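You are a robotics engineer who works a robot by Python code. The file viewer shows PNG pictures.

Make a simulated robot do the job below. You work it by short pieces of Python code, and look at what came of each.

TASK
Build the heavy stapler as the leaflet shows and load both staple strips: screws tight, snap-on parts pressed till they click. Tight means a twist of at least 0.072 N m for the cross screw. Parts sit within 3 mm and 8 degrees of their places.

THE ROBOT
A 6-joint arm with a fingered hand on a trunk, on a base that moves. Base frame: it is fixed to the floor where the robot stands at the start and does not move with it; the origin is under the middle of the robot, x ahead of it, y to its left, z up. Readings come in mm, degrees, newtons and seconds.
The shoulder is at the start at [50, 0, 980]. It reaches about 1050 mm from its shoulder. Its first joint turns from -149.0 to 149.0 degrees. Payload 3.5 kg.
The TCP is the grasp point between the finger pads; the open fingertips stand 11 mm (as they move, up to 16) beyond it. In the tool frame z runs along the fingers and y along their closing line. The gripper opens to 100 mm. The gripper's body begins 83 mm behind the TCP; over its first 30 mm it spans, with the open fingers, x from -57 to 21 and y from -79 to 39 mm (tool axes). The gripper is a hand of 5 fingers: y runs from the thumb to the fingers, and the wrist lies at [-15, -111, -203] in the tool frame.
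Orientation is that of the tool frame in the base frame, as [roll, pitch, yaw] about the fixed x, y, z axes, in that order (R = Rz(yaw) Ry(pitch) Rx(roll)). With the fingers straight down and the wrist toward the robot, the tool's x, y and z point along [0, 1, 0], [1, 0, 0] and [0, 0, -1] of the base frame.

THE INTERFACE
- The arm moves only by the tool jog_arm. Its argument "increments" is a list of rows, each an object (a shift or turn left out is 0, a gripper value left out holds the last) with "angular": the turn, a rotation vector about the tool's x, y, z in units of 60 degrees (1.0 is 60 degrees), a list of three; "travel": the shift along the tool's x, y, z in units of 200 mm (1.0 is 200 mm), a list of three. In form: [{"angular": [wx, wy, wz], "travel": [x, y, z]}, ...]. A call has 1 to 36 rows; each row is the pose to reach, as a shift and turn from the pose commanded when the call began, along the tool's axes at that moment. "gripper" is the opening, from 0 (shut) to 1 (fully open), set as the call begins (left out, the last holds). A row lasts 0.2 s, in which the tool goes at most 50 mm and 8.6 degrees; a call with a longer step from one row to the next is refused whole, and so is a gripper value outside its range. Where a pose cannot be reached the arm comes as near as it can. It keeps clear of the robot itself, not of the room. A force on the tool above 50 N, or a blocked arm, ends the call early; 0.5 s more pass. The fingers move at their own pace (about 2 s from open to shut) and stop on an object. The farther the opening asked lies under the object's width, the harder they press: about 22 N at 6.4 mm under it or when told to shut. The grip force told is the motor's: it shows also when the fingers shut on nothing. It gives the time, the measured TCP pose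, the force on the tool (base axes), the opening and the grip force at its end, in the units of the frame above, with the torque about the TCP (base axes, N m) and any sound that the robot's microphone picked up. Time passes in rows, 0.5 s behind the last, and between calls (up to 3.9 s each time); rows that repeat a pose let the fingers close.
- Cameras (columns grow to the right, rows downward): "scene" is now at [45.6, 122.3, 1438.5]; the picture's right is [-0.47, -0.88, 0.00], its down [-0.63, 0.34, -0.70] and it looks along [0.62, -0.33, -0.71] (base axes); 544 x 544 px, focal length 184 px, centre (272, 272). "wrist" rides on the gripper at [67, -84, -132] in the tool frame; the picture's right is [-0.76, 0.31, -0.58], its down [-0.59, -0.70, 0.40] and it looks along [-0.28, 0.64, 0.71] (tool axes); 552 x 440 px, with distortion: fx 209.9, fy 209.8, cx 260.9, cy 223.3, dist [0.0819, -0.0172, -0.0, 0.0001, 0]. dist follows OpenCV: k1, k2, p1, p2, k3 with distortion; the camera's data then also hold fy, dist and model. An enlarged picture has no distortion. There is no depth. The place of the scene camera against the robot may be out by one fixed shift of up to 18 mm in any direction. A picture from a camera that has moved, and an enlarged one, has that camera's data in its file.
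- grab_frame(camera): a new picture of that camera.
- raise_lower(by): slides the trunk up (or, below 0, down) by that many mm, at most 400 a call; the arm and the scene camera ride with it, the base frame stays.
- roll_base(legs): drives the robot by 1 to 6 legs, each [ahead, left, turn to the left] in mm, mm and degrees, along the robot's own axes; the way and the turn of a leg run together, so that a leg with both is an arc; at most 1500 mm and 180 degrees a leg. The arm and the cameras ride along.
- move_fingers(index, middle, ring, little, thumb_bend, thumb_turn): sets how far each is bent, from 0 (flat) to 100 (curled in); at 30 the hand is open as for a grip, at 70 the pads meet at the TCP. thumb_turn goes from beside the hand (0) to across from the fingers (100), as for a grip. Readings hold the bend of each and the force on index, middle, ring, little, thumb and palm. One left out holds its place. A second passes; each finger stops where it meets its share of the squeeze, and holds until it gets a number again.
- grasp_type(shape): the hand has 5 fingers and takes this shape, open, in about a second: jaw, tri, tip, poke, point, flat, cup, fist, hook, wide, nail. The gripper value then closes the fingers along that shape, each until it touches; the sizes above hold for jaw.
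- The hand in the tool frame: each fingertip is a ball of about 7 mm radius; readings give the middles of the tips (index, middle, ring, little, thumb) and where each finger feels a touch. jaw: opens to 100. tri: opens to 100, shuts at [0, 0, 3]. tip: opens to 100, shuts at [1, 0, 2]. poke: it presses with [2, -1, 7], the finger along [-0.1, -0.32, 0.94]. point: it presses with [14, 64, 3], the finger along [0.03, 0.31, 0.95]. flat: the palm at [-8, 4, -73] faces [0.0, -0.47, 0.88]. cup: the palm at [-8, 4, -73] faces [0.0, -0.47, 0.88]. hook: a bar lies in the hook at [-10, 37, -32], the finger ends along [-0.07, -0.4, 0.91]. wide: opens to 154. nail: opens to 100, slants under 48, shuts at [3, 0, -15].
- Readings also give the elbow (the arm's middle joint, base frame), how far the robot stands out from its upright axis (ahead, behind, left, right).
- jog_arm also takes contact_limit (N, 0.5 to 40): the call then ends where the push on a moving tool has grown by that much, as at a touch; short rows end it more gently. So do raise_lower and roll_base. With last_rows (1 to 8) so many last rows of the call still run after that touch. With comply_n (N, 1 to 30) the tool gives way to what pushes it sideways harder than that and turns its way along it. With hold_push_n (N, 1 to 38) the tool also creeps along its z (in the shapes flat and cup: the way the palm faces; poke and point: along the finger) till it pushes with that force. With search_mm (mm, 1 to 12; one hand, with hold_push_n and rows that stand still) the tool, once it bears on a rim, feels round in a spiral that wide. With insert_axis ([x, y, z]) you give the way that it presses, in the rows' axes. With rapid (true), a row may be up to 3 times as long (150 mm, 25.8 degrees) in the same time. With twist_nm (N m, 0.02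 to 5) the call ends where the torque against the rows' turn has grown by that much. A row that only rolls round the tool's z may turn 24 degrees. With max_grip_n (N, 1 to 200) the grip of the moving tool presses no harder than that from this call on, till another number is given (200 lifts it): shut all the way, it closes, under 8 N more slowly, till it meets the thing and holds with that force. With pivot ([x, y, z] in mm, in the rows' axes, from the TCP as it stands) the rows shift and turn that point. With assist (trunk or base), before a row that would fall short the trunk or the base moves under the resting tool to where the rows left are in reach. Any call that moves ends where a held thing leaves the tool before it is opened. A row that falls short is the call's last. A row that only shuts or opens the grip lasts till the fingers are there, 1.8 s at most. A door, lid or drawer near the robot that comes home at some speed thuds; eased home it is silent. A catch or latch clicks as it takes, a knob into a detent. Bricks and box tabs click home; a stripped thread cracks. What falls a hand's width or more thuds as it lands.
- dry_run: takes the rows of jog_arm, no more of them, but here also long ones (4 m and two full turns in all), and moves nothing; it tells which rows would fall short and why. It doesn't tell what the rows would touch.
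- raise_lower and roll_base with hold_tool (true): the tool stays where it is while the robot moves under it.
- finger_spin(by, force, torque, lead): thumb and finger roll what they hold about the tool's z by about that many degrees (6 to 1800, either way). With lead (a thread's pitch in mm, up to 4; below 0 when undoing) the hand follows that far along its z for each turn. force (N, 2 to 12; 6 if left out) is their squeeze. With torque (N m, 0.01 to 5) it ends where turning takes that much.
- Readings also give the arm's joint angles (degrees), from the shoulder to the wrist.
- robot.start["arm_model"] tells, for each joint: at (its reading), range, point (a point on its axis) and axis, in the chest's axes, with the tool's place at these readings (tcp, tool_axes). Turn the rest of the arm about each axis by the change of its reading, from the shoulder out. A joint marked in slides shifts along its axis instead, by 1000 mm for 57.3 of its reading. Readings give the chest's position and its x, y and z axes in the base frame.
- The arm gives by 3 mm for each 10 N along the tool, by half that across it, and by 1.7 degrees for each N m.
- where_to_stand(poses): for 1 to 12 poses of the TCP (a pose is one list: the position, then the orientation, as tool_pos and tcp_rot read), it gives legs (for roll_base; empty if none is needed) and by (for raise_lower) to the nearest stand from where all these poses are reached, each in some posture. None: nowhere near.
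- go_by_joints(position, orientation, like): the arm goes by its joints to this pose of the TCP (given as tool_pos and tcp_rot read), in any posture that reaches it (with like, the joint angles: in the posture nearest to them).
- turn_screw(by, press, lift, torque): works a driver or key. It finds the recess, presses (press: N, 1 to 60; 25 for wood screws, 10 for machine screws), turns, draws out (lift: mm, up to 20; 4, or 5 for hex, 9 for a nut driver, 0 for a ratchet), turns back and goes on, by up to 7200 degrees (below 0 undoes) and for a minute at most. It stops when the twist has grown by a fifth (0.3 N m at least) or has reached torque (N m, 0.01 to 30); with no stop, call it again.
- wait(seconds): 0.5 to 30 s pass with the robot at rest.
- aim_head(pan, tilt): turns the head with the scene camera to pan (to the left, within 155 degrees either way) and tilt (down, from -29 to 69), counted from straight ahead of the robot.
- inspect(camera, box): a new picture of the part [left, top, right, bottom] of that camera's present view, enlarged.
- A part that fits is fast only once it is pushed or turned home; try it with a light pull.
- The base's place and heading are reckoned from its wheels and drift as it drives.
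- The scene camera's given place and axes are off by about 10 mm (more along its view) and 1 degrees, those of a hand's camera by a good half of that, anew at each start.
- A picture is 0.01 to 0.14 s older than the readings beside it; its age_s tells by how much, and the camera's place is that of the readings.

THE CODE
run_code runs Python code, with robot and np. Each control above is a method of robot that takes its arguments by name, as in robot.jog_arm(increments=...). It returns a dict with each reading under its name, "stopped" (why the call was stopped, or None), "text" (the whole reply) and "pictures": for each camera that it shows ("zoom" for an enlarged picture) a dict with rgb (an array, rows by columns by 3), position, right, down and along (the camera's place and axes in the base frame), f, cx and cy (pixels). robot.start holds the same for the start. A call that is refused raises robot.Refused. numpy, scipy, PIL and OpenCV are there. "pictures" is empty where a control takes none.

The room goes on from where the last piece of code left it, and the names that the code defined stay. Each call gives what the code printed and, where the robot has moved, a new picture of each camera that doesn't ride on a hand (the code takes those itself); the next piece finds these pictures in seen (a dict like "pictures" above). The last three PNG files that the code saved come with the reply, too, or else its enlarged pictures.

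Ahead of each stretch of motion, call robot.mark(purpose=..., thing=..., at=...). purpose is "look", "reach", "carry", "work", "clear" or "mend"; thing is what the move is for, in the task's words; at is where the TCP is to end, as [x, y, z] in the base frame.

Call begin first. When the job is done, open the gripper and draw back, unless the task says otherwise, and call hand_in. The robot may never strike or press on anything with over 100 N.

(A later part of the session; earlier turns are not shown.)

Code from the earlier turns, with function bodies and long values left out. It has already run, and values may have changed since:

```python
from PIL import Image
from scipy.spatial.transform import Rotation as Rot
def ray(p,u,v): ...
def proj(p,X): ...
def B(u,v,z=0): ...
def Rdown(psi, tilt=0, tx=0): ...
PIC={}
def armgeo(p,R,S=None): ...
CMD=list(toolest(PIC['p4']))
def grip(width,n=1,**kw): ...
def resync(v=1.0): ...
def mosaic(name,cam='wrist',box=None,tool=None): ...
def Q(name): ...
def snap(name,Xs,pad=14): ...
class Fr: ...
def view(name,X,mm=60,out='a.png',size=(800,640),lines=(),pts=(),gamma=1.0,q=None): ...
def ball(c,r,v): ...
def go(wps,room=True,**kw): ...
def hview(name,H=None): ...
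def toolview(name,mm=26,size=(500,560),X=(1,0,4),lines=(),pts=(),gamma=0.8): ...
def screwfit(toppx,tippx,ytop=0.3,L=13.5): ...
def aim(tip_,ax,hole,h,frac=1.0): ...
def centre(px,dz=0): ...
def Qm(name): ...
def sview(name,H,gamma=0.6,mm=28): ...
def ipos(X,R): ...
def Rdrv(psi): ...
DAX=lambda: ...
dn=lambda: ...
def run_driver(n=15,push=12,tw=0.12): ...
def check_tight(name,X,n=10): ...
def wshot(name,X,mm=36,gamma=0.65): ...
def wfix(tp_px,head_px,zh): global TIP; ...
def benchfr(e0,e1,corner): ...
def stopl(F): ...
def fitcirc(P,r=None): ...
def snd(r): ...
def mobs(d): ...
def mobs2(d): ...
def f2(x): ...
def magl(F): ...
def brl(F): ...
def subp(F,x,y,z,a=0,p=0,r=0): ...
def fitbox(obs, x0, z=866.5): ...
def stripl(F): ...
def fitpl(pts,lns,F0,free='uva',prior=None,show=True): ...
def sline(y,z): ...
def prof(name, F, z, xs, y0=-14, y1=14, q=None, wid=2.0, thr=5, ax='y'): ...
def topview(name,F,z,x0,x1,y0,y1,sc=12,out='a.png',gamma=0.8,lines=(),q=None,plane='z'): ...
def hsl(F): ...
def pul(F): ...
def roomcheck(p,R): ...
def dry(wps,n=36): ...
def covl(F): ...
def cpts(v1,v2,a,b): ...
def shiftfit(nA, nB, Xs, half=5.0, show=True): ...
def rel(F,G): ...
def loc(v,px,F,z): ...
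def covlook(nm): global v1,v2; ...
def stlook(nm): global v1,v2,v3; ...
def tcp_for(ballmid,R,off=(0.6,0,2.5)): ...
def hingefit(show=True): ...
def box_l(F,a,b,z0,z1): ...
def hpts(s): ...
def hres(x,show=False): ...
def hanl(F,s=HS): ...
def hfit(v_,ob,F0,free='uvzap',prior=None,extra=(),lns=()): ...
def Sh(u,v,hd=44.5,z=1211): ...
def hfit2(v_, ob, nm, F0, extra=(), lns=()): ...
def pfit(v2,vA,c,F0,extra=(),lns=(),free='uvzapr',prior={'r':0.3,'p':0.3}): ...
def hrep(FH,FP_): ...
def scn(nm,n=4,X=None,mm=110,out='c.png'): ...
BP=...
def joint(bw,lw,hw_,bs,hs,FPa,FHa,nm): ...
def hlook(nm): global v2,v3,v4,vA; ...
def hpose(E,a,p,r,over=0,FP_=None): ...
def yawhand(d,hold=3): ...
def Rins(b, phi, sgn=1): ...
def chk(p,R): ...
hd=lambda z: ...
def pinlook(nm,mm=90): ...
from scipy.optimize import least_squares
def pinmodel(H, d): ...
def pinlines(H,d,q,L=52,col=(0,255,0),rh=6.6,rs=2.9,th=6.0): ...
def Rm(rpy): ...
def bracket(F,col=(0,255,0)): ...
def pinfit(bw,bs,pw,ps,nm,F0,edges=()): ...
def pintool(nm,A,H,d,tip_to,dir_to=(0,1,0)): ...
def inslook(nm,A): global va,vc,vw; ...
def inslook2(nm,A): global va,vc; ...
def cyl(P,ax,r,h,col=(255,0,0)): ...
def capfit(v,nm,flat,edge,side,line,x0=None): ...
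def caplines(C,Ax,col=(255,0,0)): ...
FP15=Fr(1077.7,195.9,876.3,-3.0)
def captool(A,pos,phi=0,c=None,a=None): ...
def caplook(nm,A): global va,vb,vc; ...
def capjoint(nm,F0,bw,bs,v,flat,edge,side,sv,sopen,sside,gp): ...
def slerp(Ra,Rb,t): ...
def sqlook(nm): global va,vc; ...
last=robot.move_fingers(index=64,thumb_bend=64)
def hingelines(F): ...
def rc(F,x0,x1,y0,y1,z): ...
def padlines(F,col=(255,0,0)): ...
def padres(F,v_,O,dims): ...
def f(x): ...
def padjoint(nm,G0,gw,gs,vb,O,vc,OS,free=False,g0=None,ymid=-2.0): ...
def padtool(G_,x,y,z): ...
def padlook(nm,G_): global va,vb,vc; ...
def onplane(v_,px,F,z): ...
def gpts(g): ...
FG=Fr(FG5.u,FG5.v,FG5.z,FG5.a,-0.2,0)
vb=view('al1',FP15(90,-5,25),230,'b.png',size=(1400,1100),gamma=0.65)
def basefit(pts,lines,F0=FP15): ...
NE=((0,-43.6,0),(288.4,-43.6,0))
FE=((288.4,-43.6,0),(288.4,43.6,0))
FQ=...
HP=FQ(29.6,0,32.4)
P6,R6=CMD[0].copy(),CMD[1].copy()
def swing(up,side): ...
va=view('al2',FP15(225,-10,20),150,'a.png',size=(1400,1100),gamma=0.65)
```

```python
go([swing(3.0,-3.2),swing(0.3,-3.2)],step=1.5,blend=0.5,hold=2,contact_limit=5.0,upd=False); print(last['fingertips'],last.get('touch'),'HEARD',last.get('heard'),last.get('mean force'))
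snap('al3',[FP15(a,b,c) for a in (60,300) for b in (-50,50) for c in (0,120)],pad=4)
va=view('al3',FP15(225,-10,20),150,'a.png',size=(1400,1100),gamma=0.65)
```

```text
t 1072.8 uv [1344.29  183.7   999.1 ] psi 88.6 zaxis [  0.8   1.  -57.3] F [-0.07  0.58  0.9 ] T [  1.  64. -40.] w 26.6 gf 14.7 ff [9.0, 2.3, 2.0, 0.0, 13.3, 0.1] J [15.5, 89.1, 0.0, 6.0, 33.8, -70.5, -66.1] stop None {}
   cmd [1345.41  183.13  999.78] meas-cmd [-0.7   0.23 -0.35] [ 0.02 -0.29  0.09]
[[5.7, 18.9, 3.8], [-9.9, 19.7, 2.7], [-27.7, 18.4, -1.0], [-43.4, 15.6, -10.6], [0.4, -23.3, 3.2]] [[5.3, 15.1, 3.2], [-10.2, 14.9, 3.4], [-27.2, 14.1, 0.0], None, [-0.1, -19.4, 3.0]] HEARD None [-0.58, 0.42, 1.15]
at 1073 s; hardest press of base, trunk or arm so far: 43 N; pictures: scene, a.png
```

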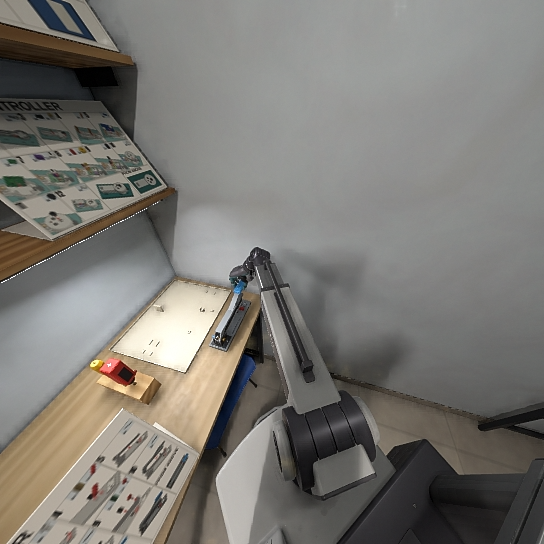

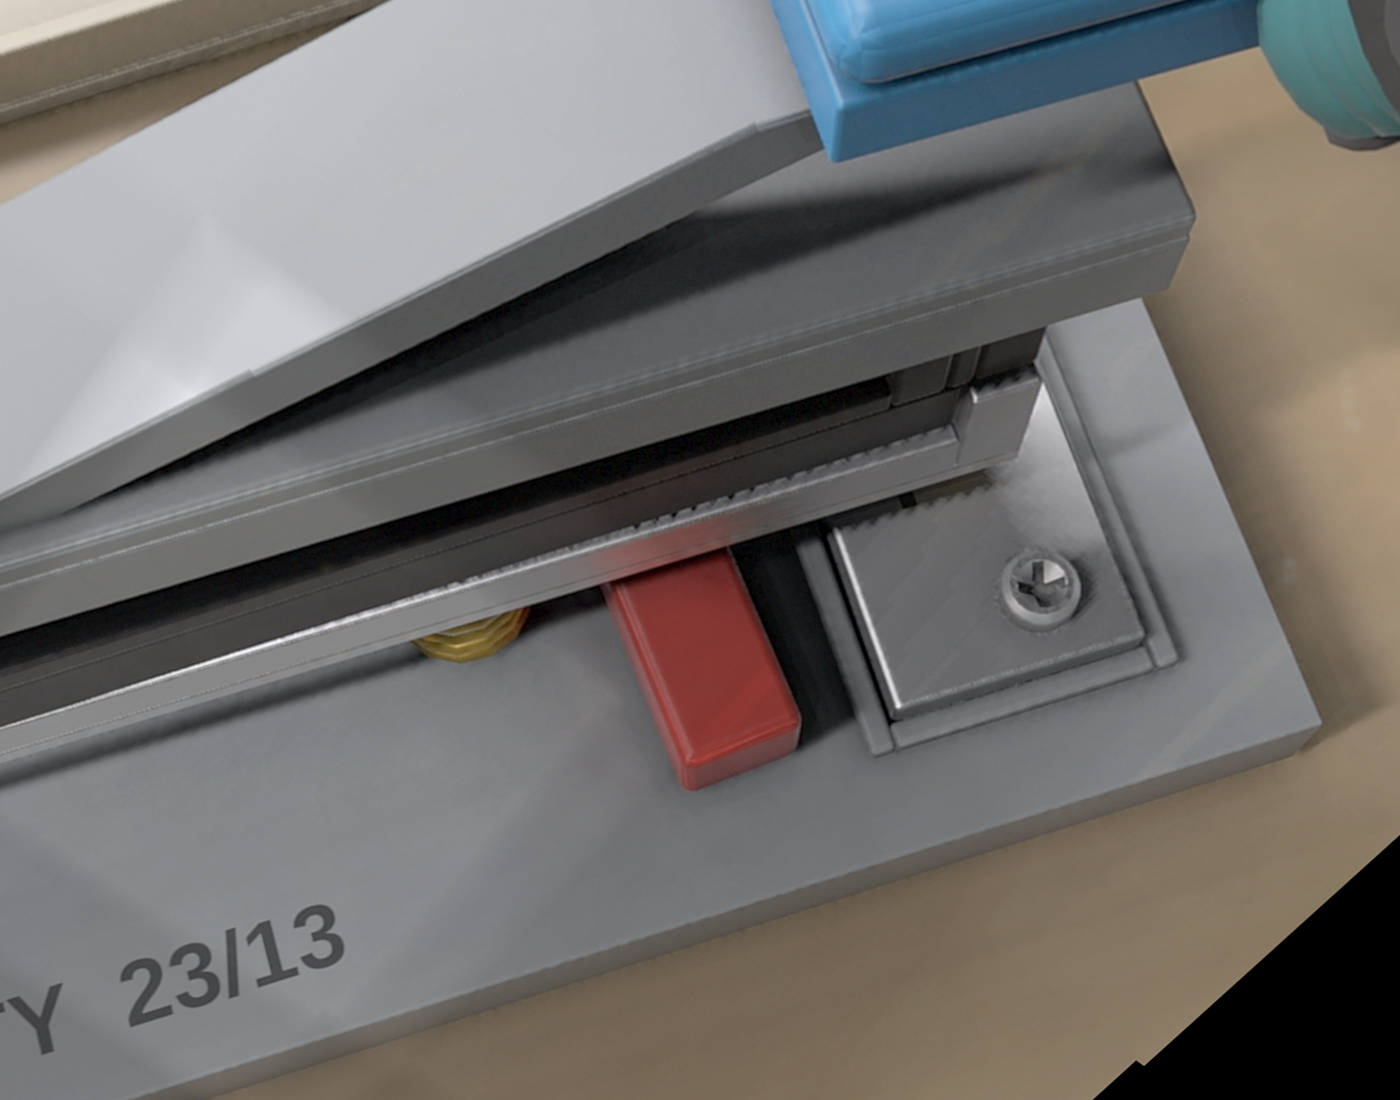

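```python
FQ2=basefit([(va,(288.4,-43.6,0),(1323,722),1),(va,(288.4,-43.6,-16.3),(1294,754),0.5),(va,(261.75,-20.97,8.3),(1040,584),1)],[(va,*NE,(700,922)),(va,*NE,(140,1091)),(va,*FE,(1142,299))],FQ)
for nm_,px,zs in [('nose top',(1040,380),(41.7,)),('nose bottom',(1018,457),(22,)),('handle corner',(1197,217),(78,79,80.5)),('pad corner',(836,163),(109,110.5))]:
    print(nm_,[onplane(va,px,FQ2,z).round(1) for z in zs])
```

```text
Fr(1077.20,195.76,876.57,-3.11,p=-0.10,r=-0.04) [-0.  -0.  -0.3  0.3  0.1  0.1 -0.4  0.3  0.2  0.  -0.1 -0. ]
nose top [array([260.8, -10.3,  41.7])]
nose bottom [array([261. , -10.6,  22. ])]
handle corner [array([268.4, -14.1,  78. ]), array([268. , -14.5,  79. ]), array([267.4, -15.2,  80.5])]
pad corner [array([233.7, -16.1, 109. ]), array([233.3, -16.9, 110.5])]
at 1073 s; hardest press of base, trunk or arm so far: 43 N; pictures: none, as the robot has not moved
```

```python
pe=B(1245,150,1135); Re=Rdown(88,0); print(armgeo(pe,Re))
robot.mark(purpose='clear',thing='blue grip pad',at=[float(x) for x in pe])
grip(62,n=2,max_grip_n=200); resync(); print(last['fingertips'],last.get('touch'),last.get('heard'))
go([(CMD[0]+np.array([0,0,55.]),CMD[1].copy()),(pe,Re)],step=28,blend=25,gripper=1.0,hold=1); print(last.get('heard'))
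snap('fin1',[FQ2(a,b,c) for a in (-15,325) for b in (-55,55) for c in (-16,128)],pad=4)
q=Q('fin1'); Image.fromarray(((PIC['fin1']['rgb']/255.)**0.7*255).astype(np.uint8)).save('b.png'); print(PIC['fin1']['rgb'].shape)
va=view('fin1',FQ2(165,0,45),350,'a.png',size=(1600,1100),gamma=0.65)
m=mosaic('fin1s',cam='scene',box=[80,260,280,420]); Image.fromarray(m['rgb']).save('c.png')
```

```text
{'W': array([1256.12,   38.54, 1338.  ]), 'L': 504, 'elev': 15, 'bend': 83}
[[6.0, 38.0, 4.1], [-10.1, 36.7, 4.5], [-28.4, 37.4, 0.6], [-43.5, 39.1, -14.9], [0.4, -38.4, 3.1]] None None
t 1076.8 uv [1243.45  150.17 1134.8 ] psi 88.2 zaxis [  0.4   0.3 -57.3] F [ 0.29 -0.54  0.3 ] T [-12.  16.  10.] w 100.1 gf 0.0 ff [0.1, 0.0, 0.0, 0.1, 0.0, 0.0] J [13.0, 104.7, 0.0, 1.1, 30.4, -82.8, -54.5] stop None {}
   cmd [1244.03  150.   1135.04] meas-cmd [-1.61  0.    0.06] [ 0.26 -0.37  0.13]
None
(1287, 1640, 3)
at 1077 s; hardest press of base, trunk or arm so far: 43 N; pictures: scene, b.png, a.png, c.png
```

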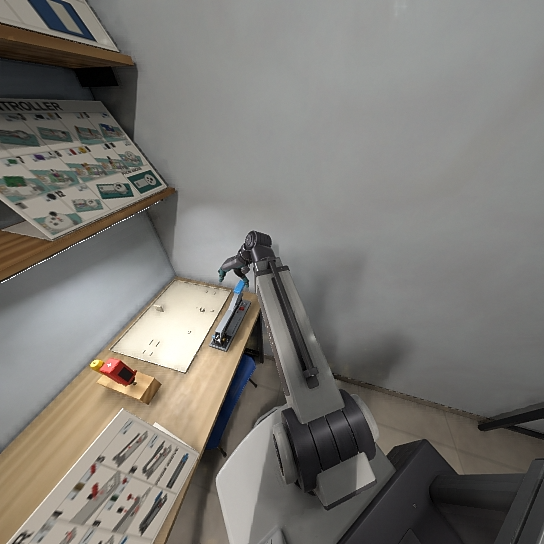

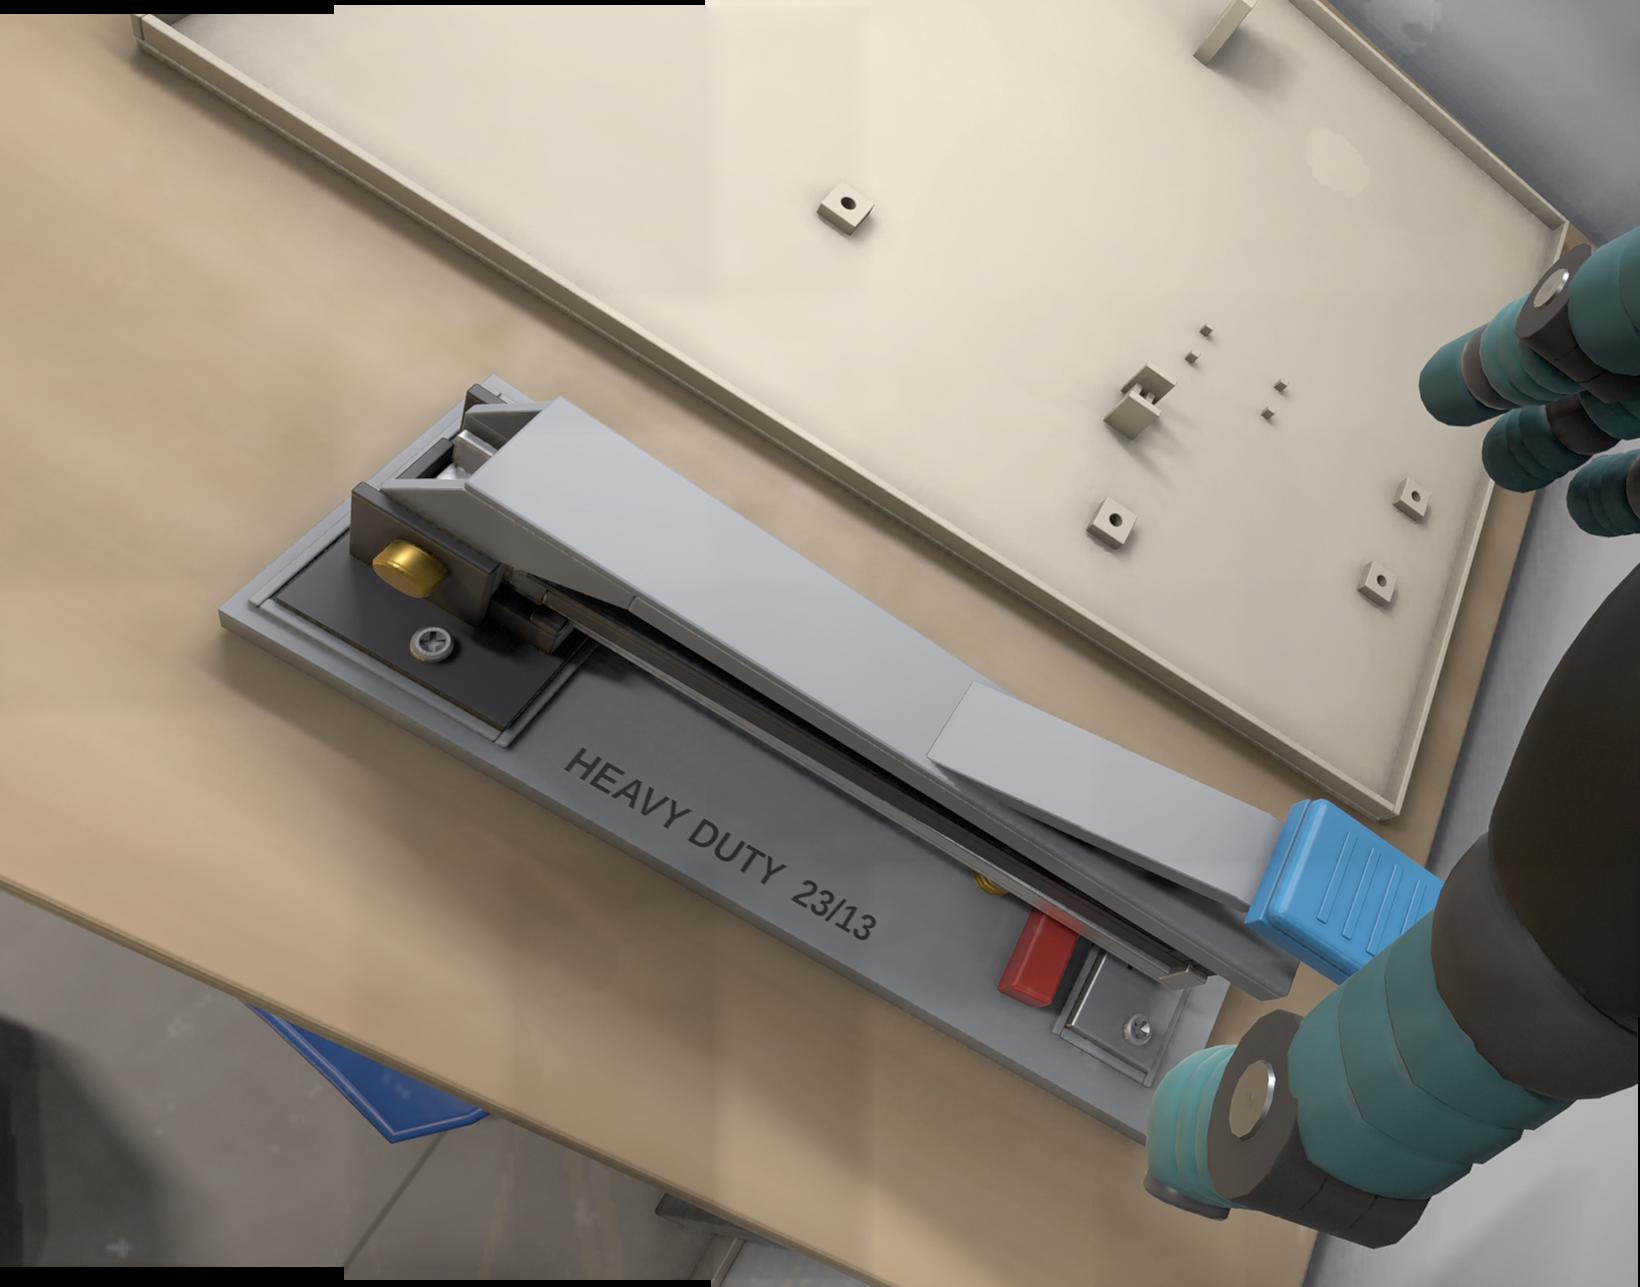

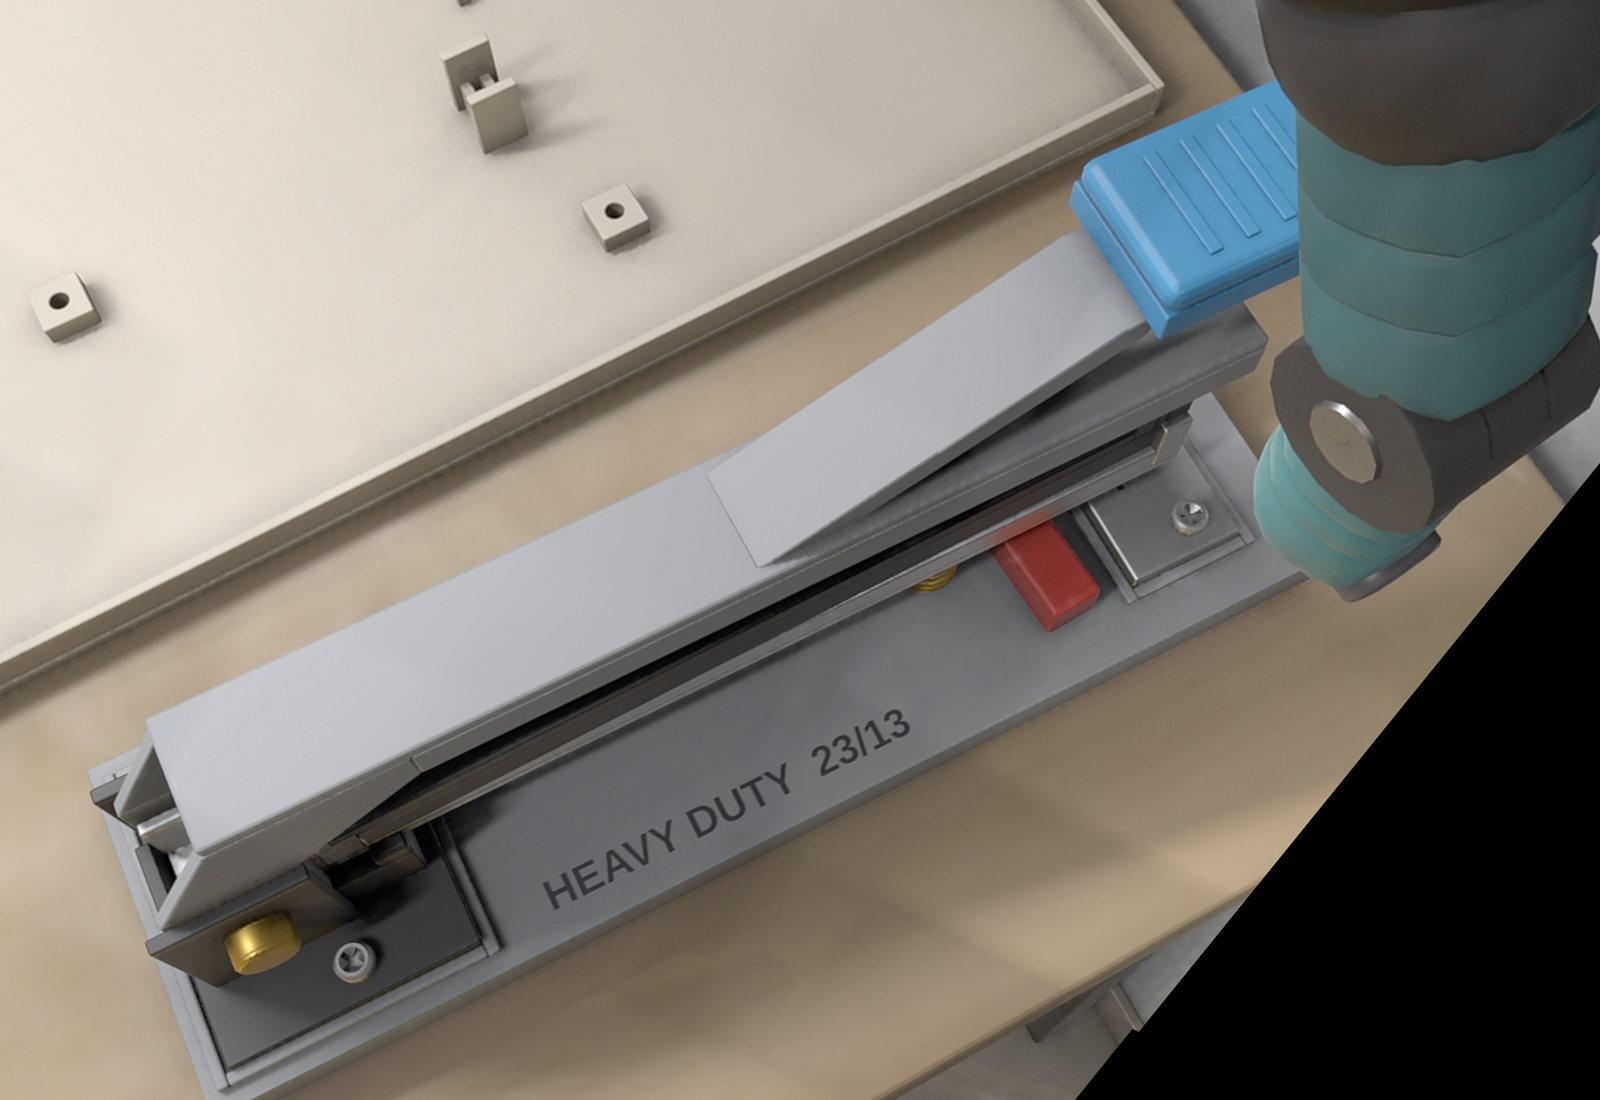

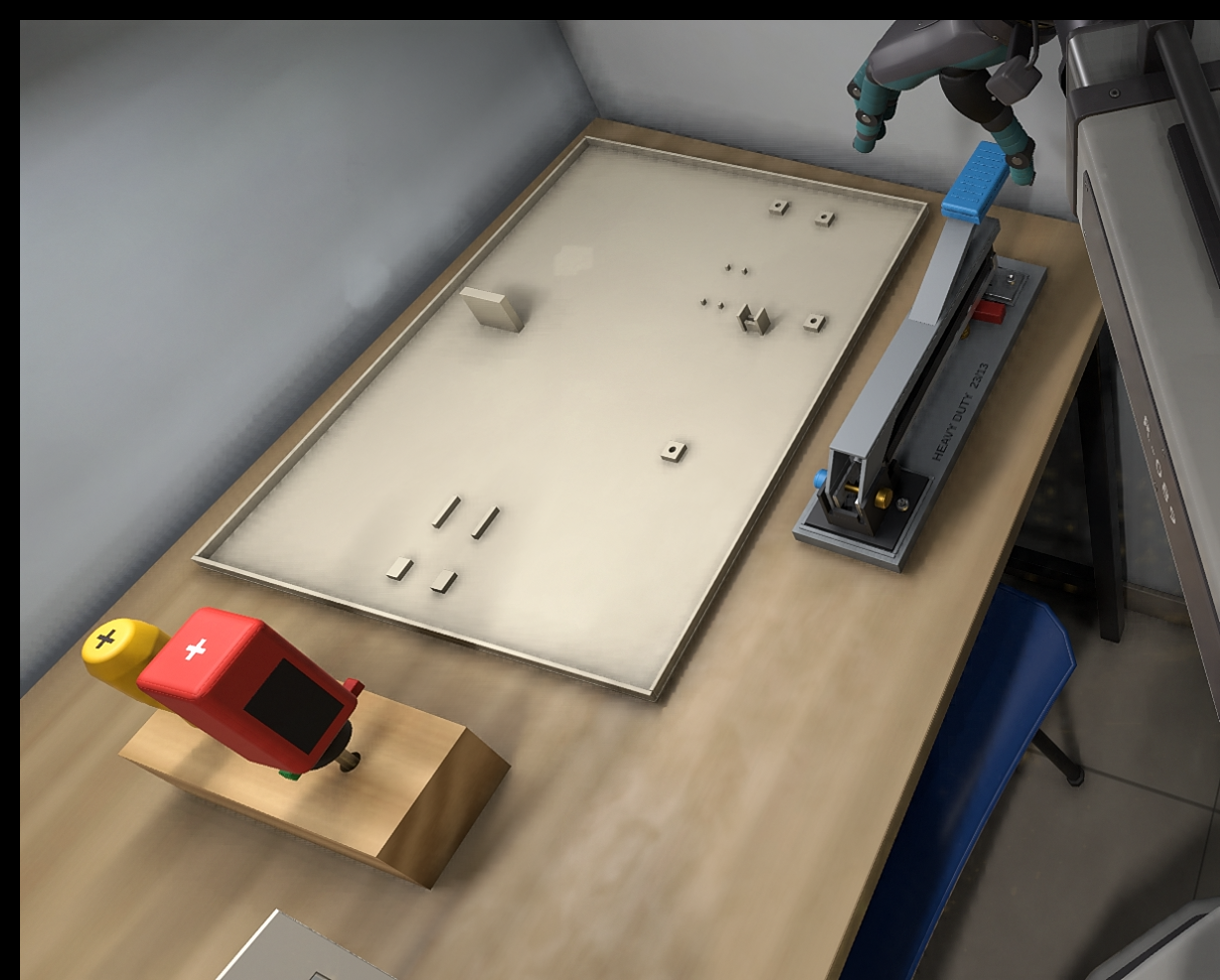

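```python
v=va
FQ3=basefit([(v,(261.75,-20.97,8.3),(1191,513),1),(v,(40.28,-27.89,7.5),(353,959),1),(v,BP['cro'],(148,953),1),(v,BP['prf'],(88,769),0.7),(v,BP['hole'][:1]+(-24.7,31.9),(264,951),0.5)],[(v,*NE,(700,880)),(v,*NE,(1300,579)),(v,*FE,(1211,394))],FQ2)
for nm_,px,zs in [('nose top',(1192,418),(41.7,)),('handle front corner',(1269,339),(78,79,80)),('pad corner',(1162,338),(109,110.5)),('handle rear near',(199,854),(78,79)),('handle rear far',(146,719),(78,79))]:
    print(nm_,[onplane(v,px,FQ3,z).round(1) for z in zs])
scn('fin2s',X=FQ2(60,0,40),mm=190,n=6)
m=mosaic('fin3s',cam='scene',box=[0,330,240,544]); Image.fromarray(m['rgb']).save('b.png')
print(last['grip_width'], last['finger forces'])
```

```text
Fr(1076.05,194.88,877.13,-3.25,p=-0.11,r=-0.33) [ 0.4  1.2 -0.7  0.6  0.6 -0.1 -0.1  0.2  0.3  0.1 -1.2 -0.8  0.5  0.2
 -0.1 -0.3]
nose top [array([260.8,  -9.2,  41.7])]
handle front corner [array([268.3, -13.2,  78. ]), array([267.8, -13.6,  79. ]), array([267.2, -13.9,  80. ])]
pad corner [array([234. , -15.4, 109. ]), array([233.3, -16. , 110.5])]
handle rear near [array([ 33.9, -15.6,  78. ]), array([ 34.1, -15.9,  79. ])]
handle rear far [array([33.4, 13.7, 78. ]), array([33.6, 13.2, 79. ])]
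100.1 [0.1, 0.0, 0.0, 0.1, 0.0, 0.0]
at 1077 s; hardest press of base, trunk or arm so far: 43 N; pictures: c.png, b.png
```

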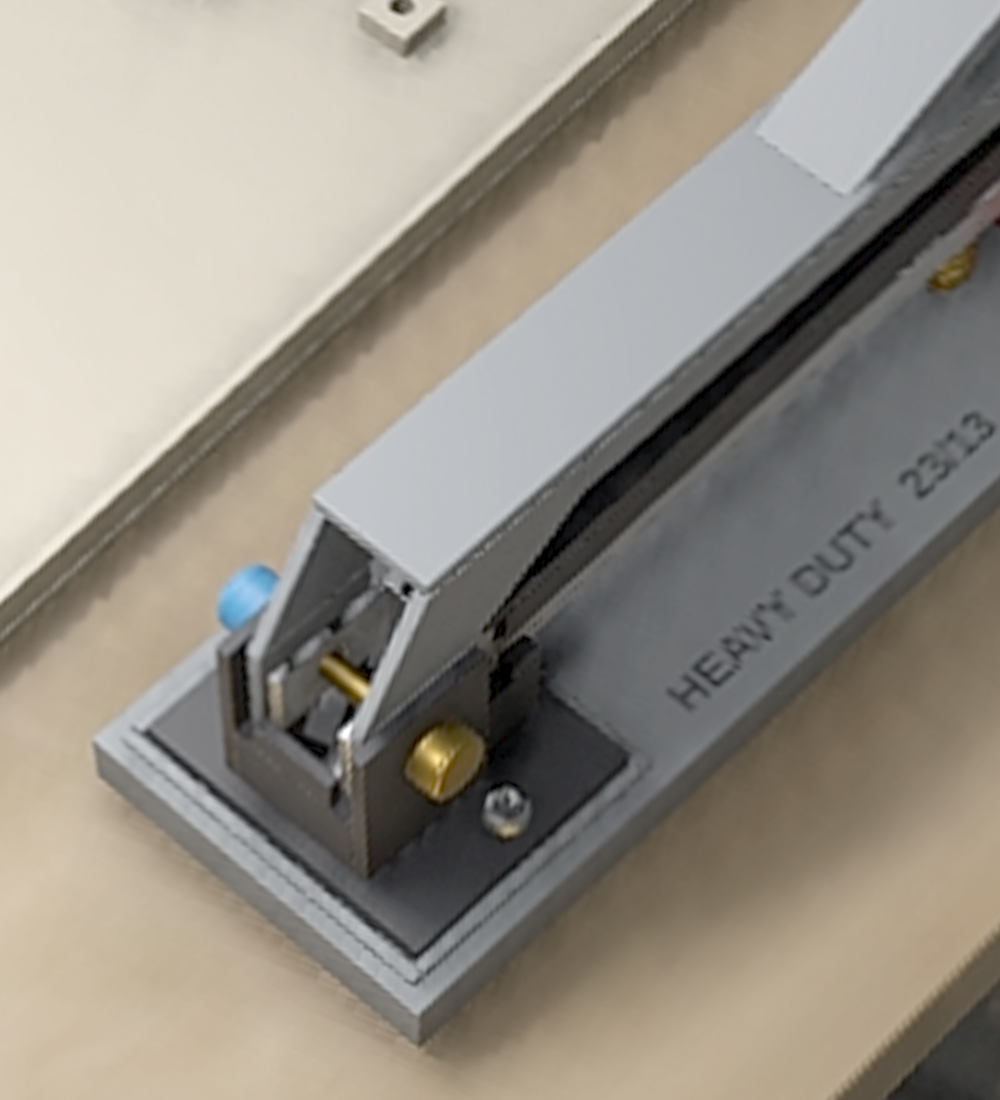

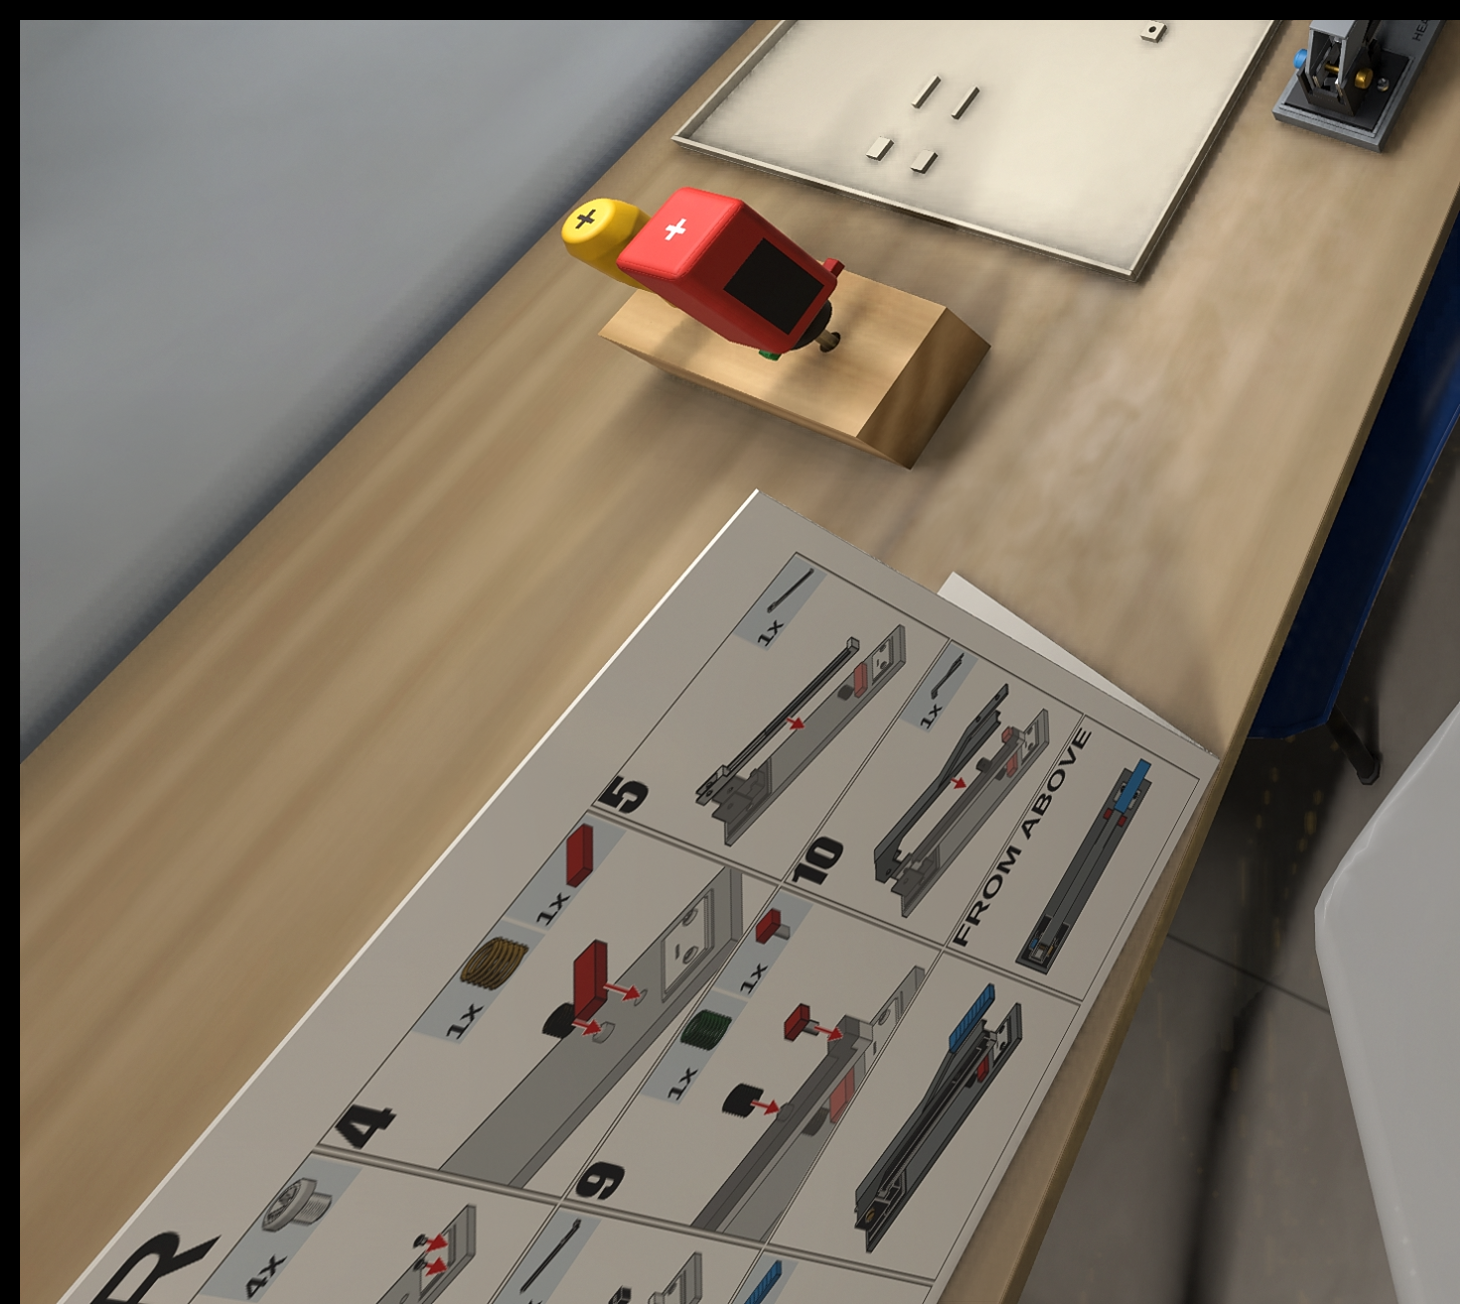

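Request:
hand_in()

```text
Handed in.
```

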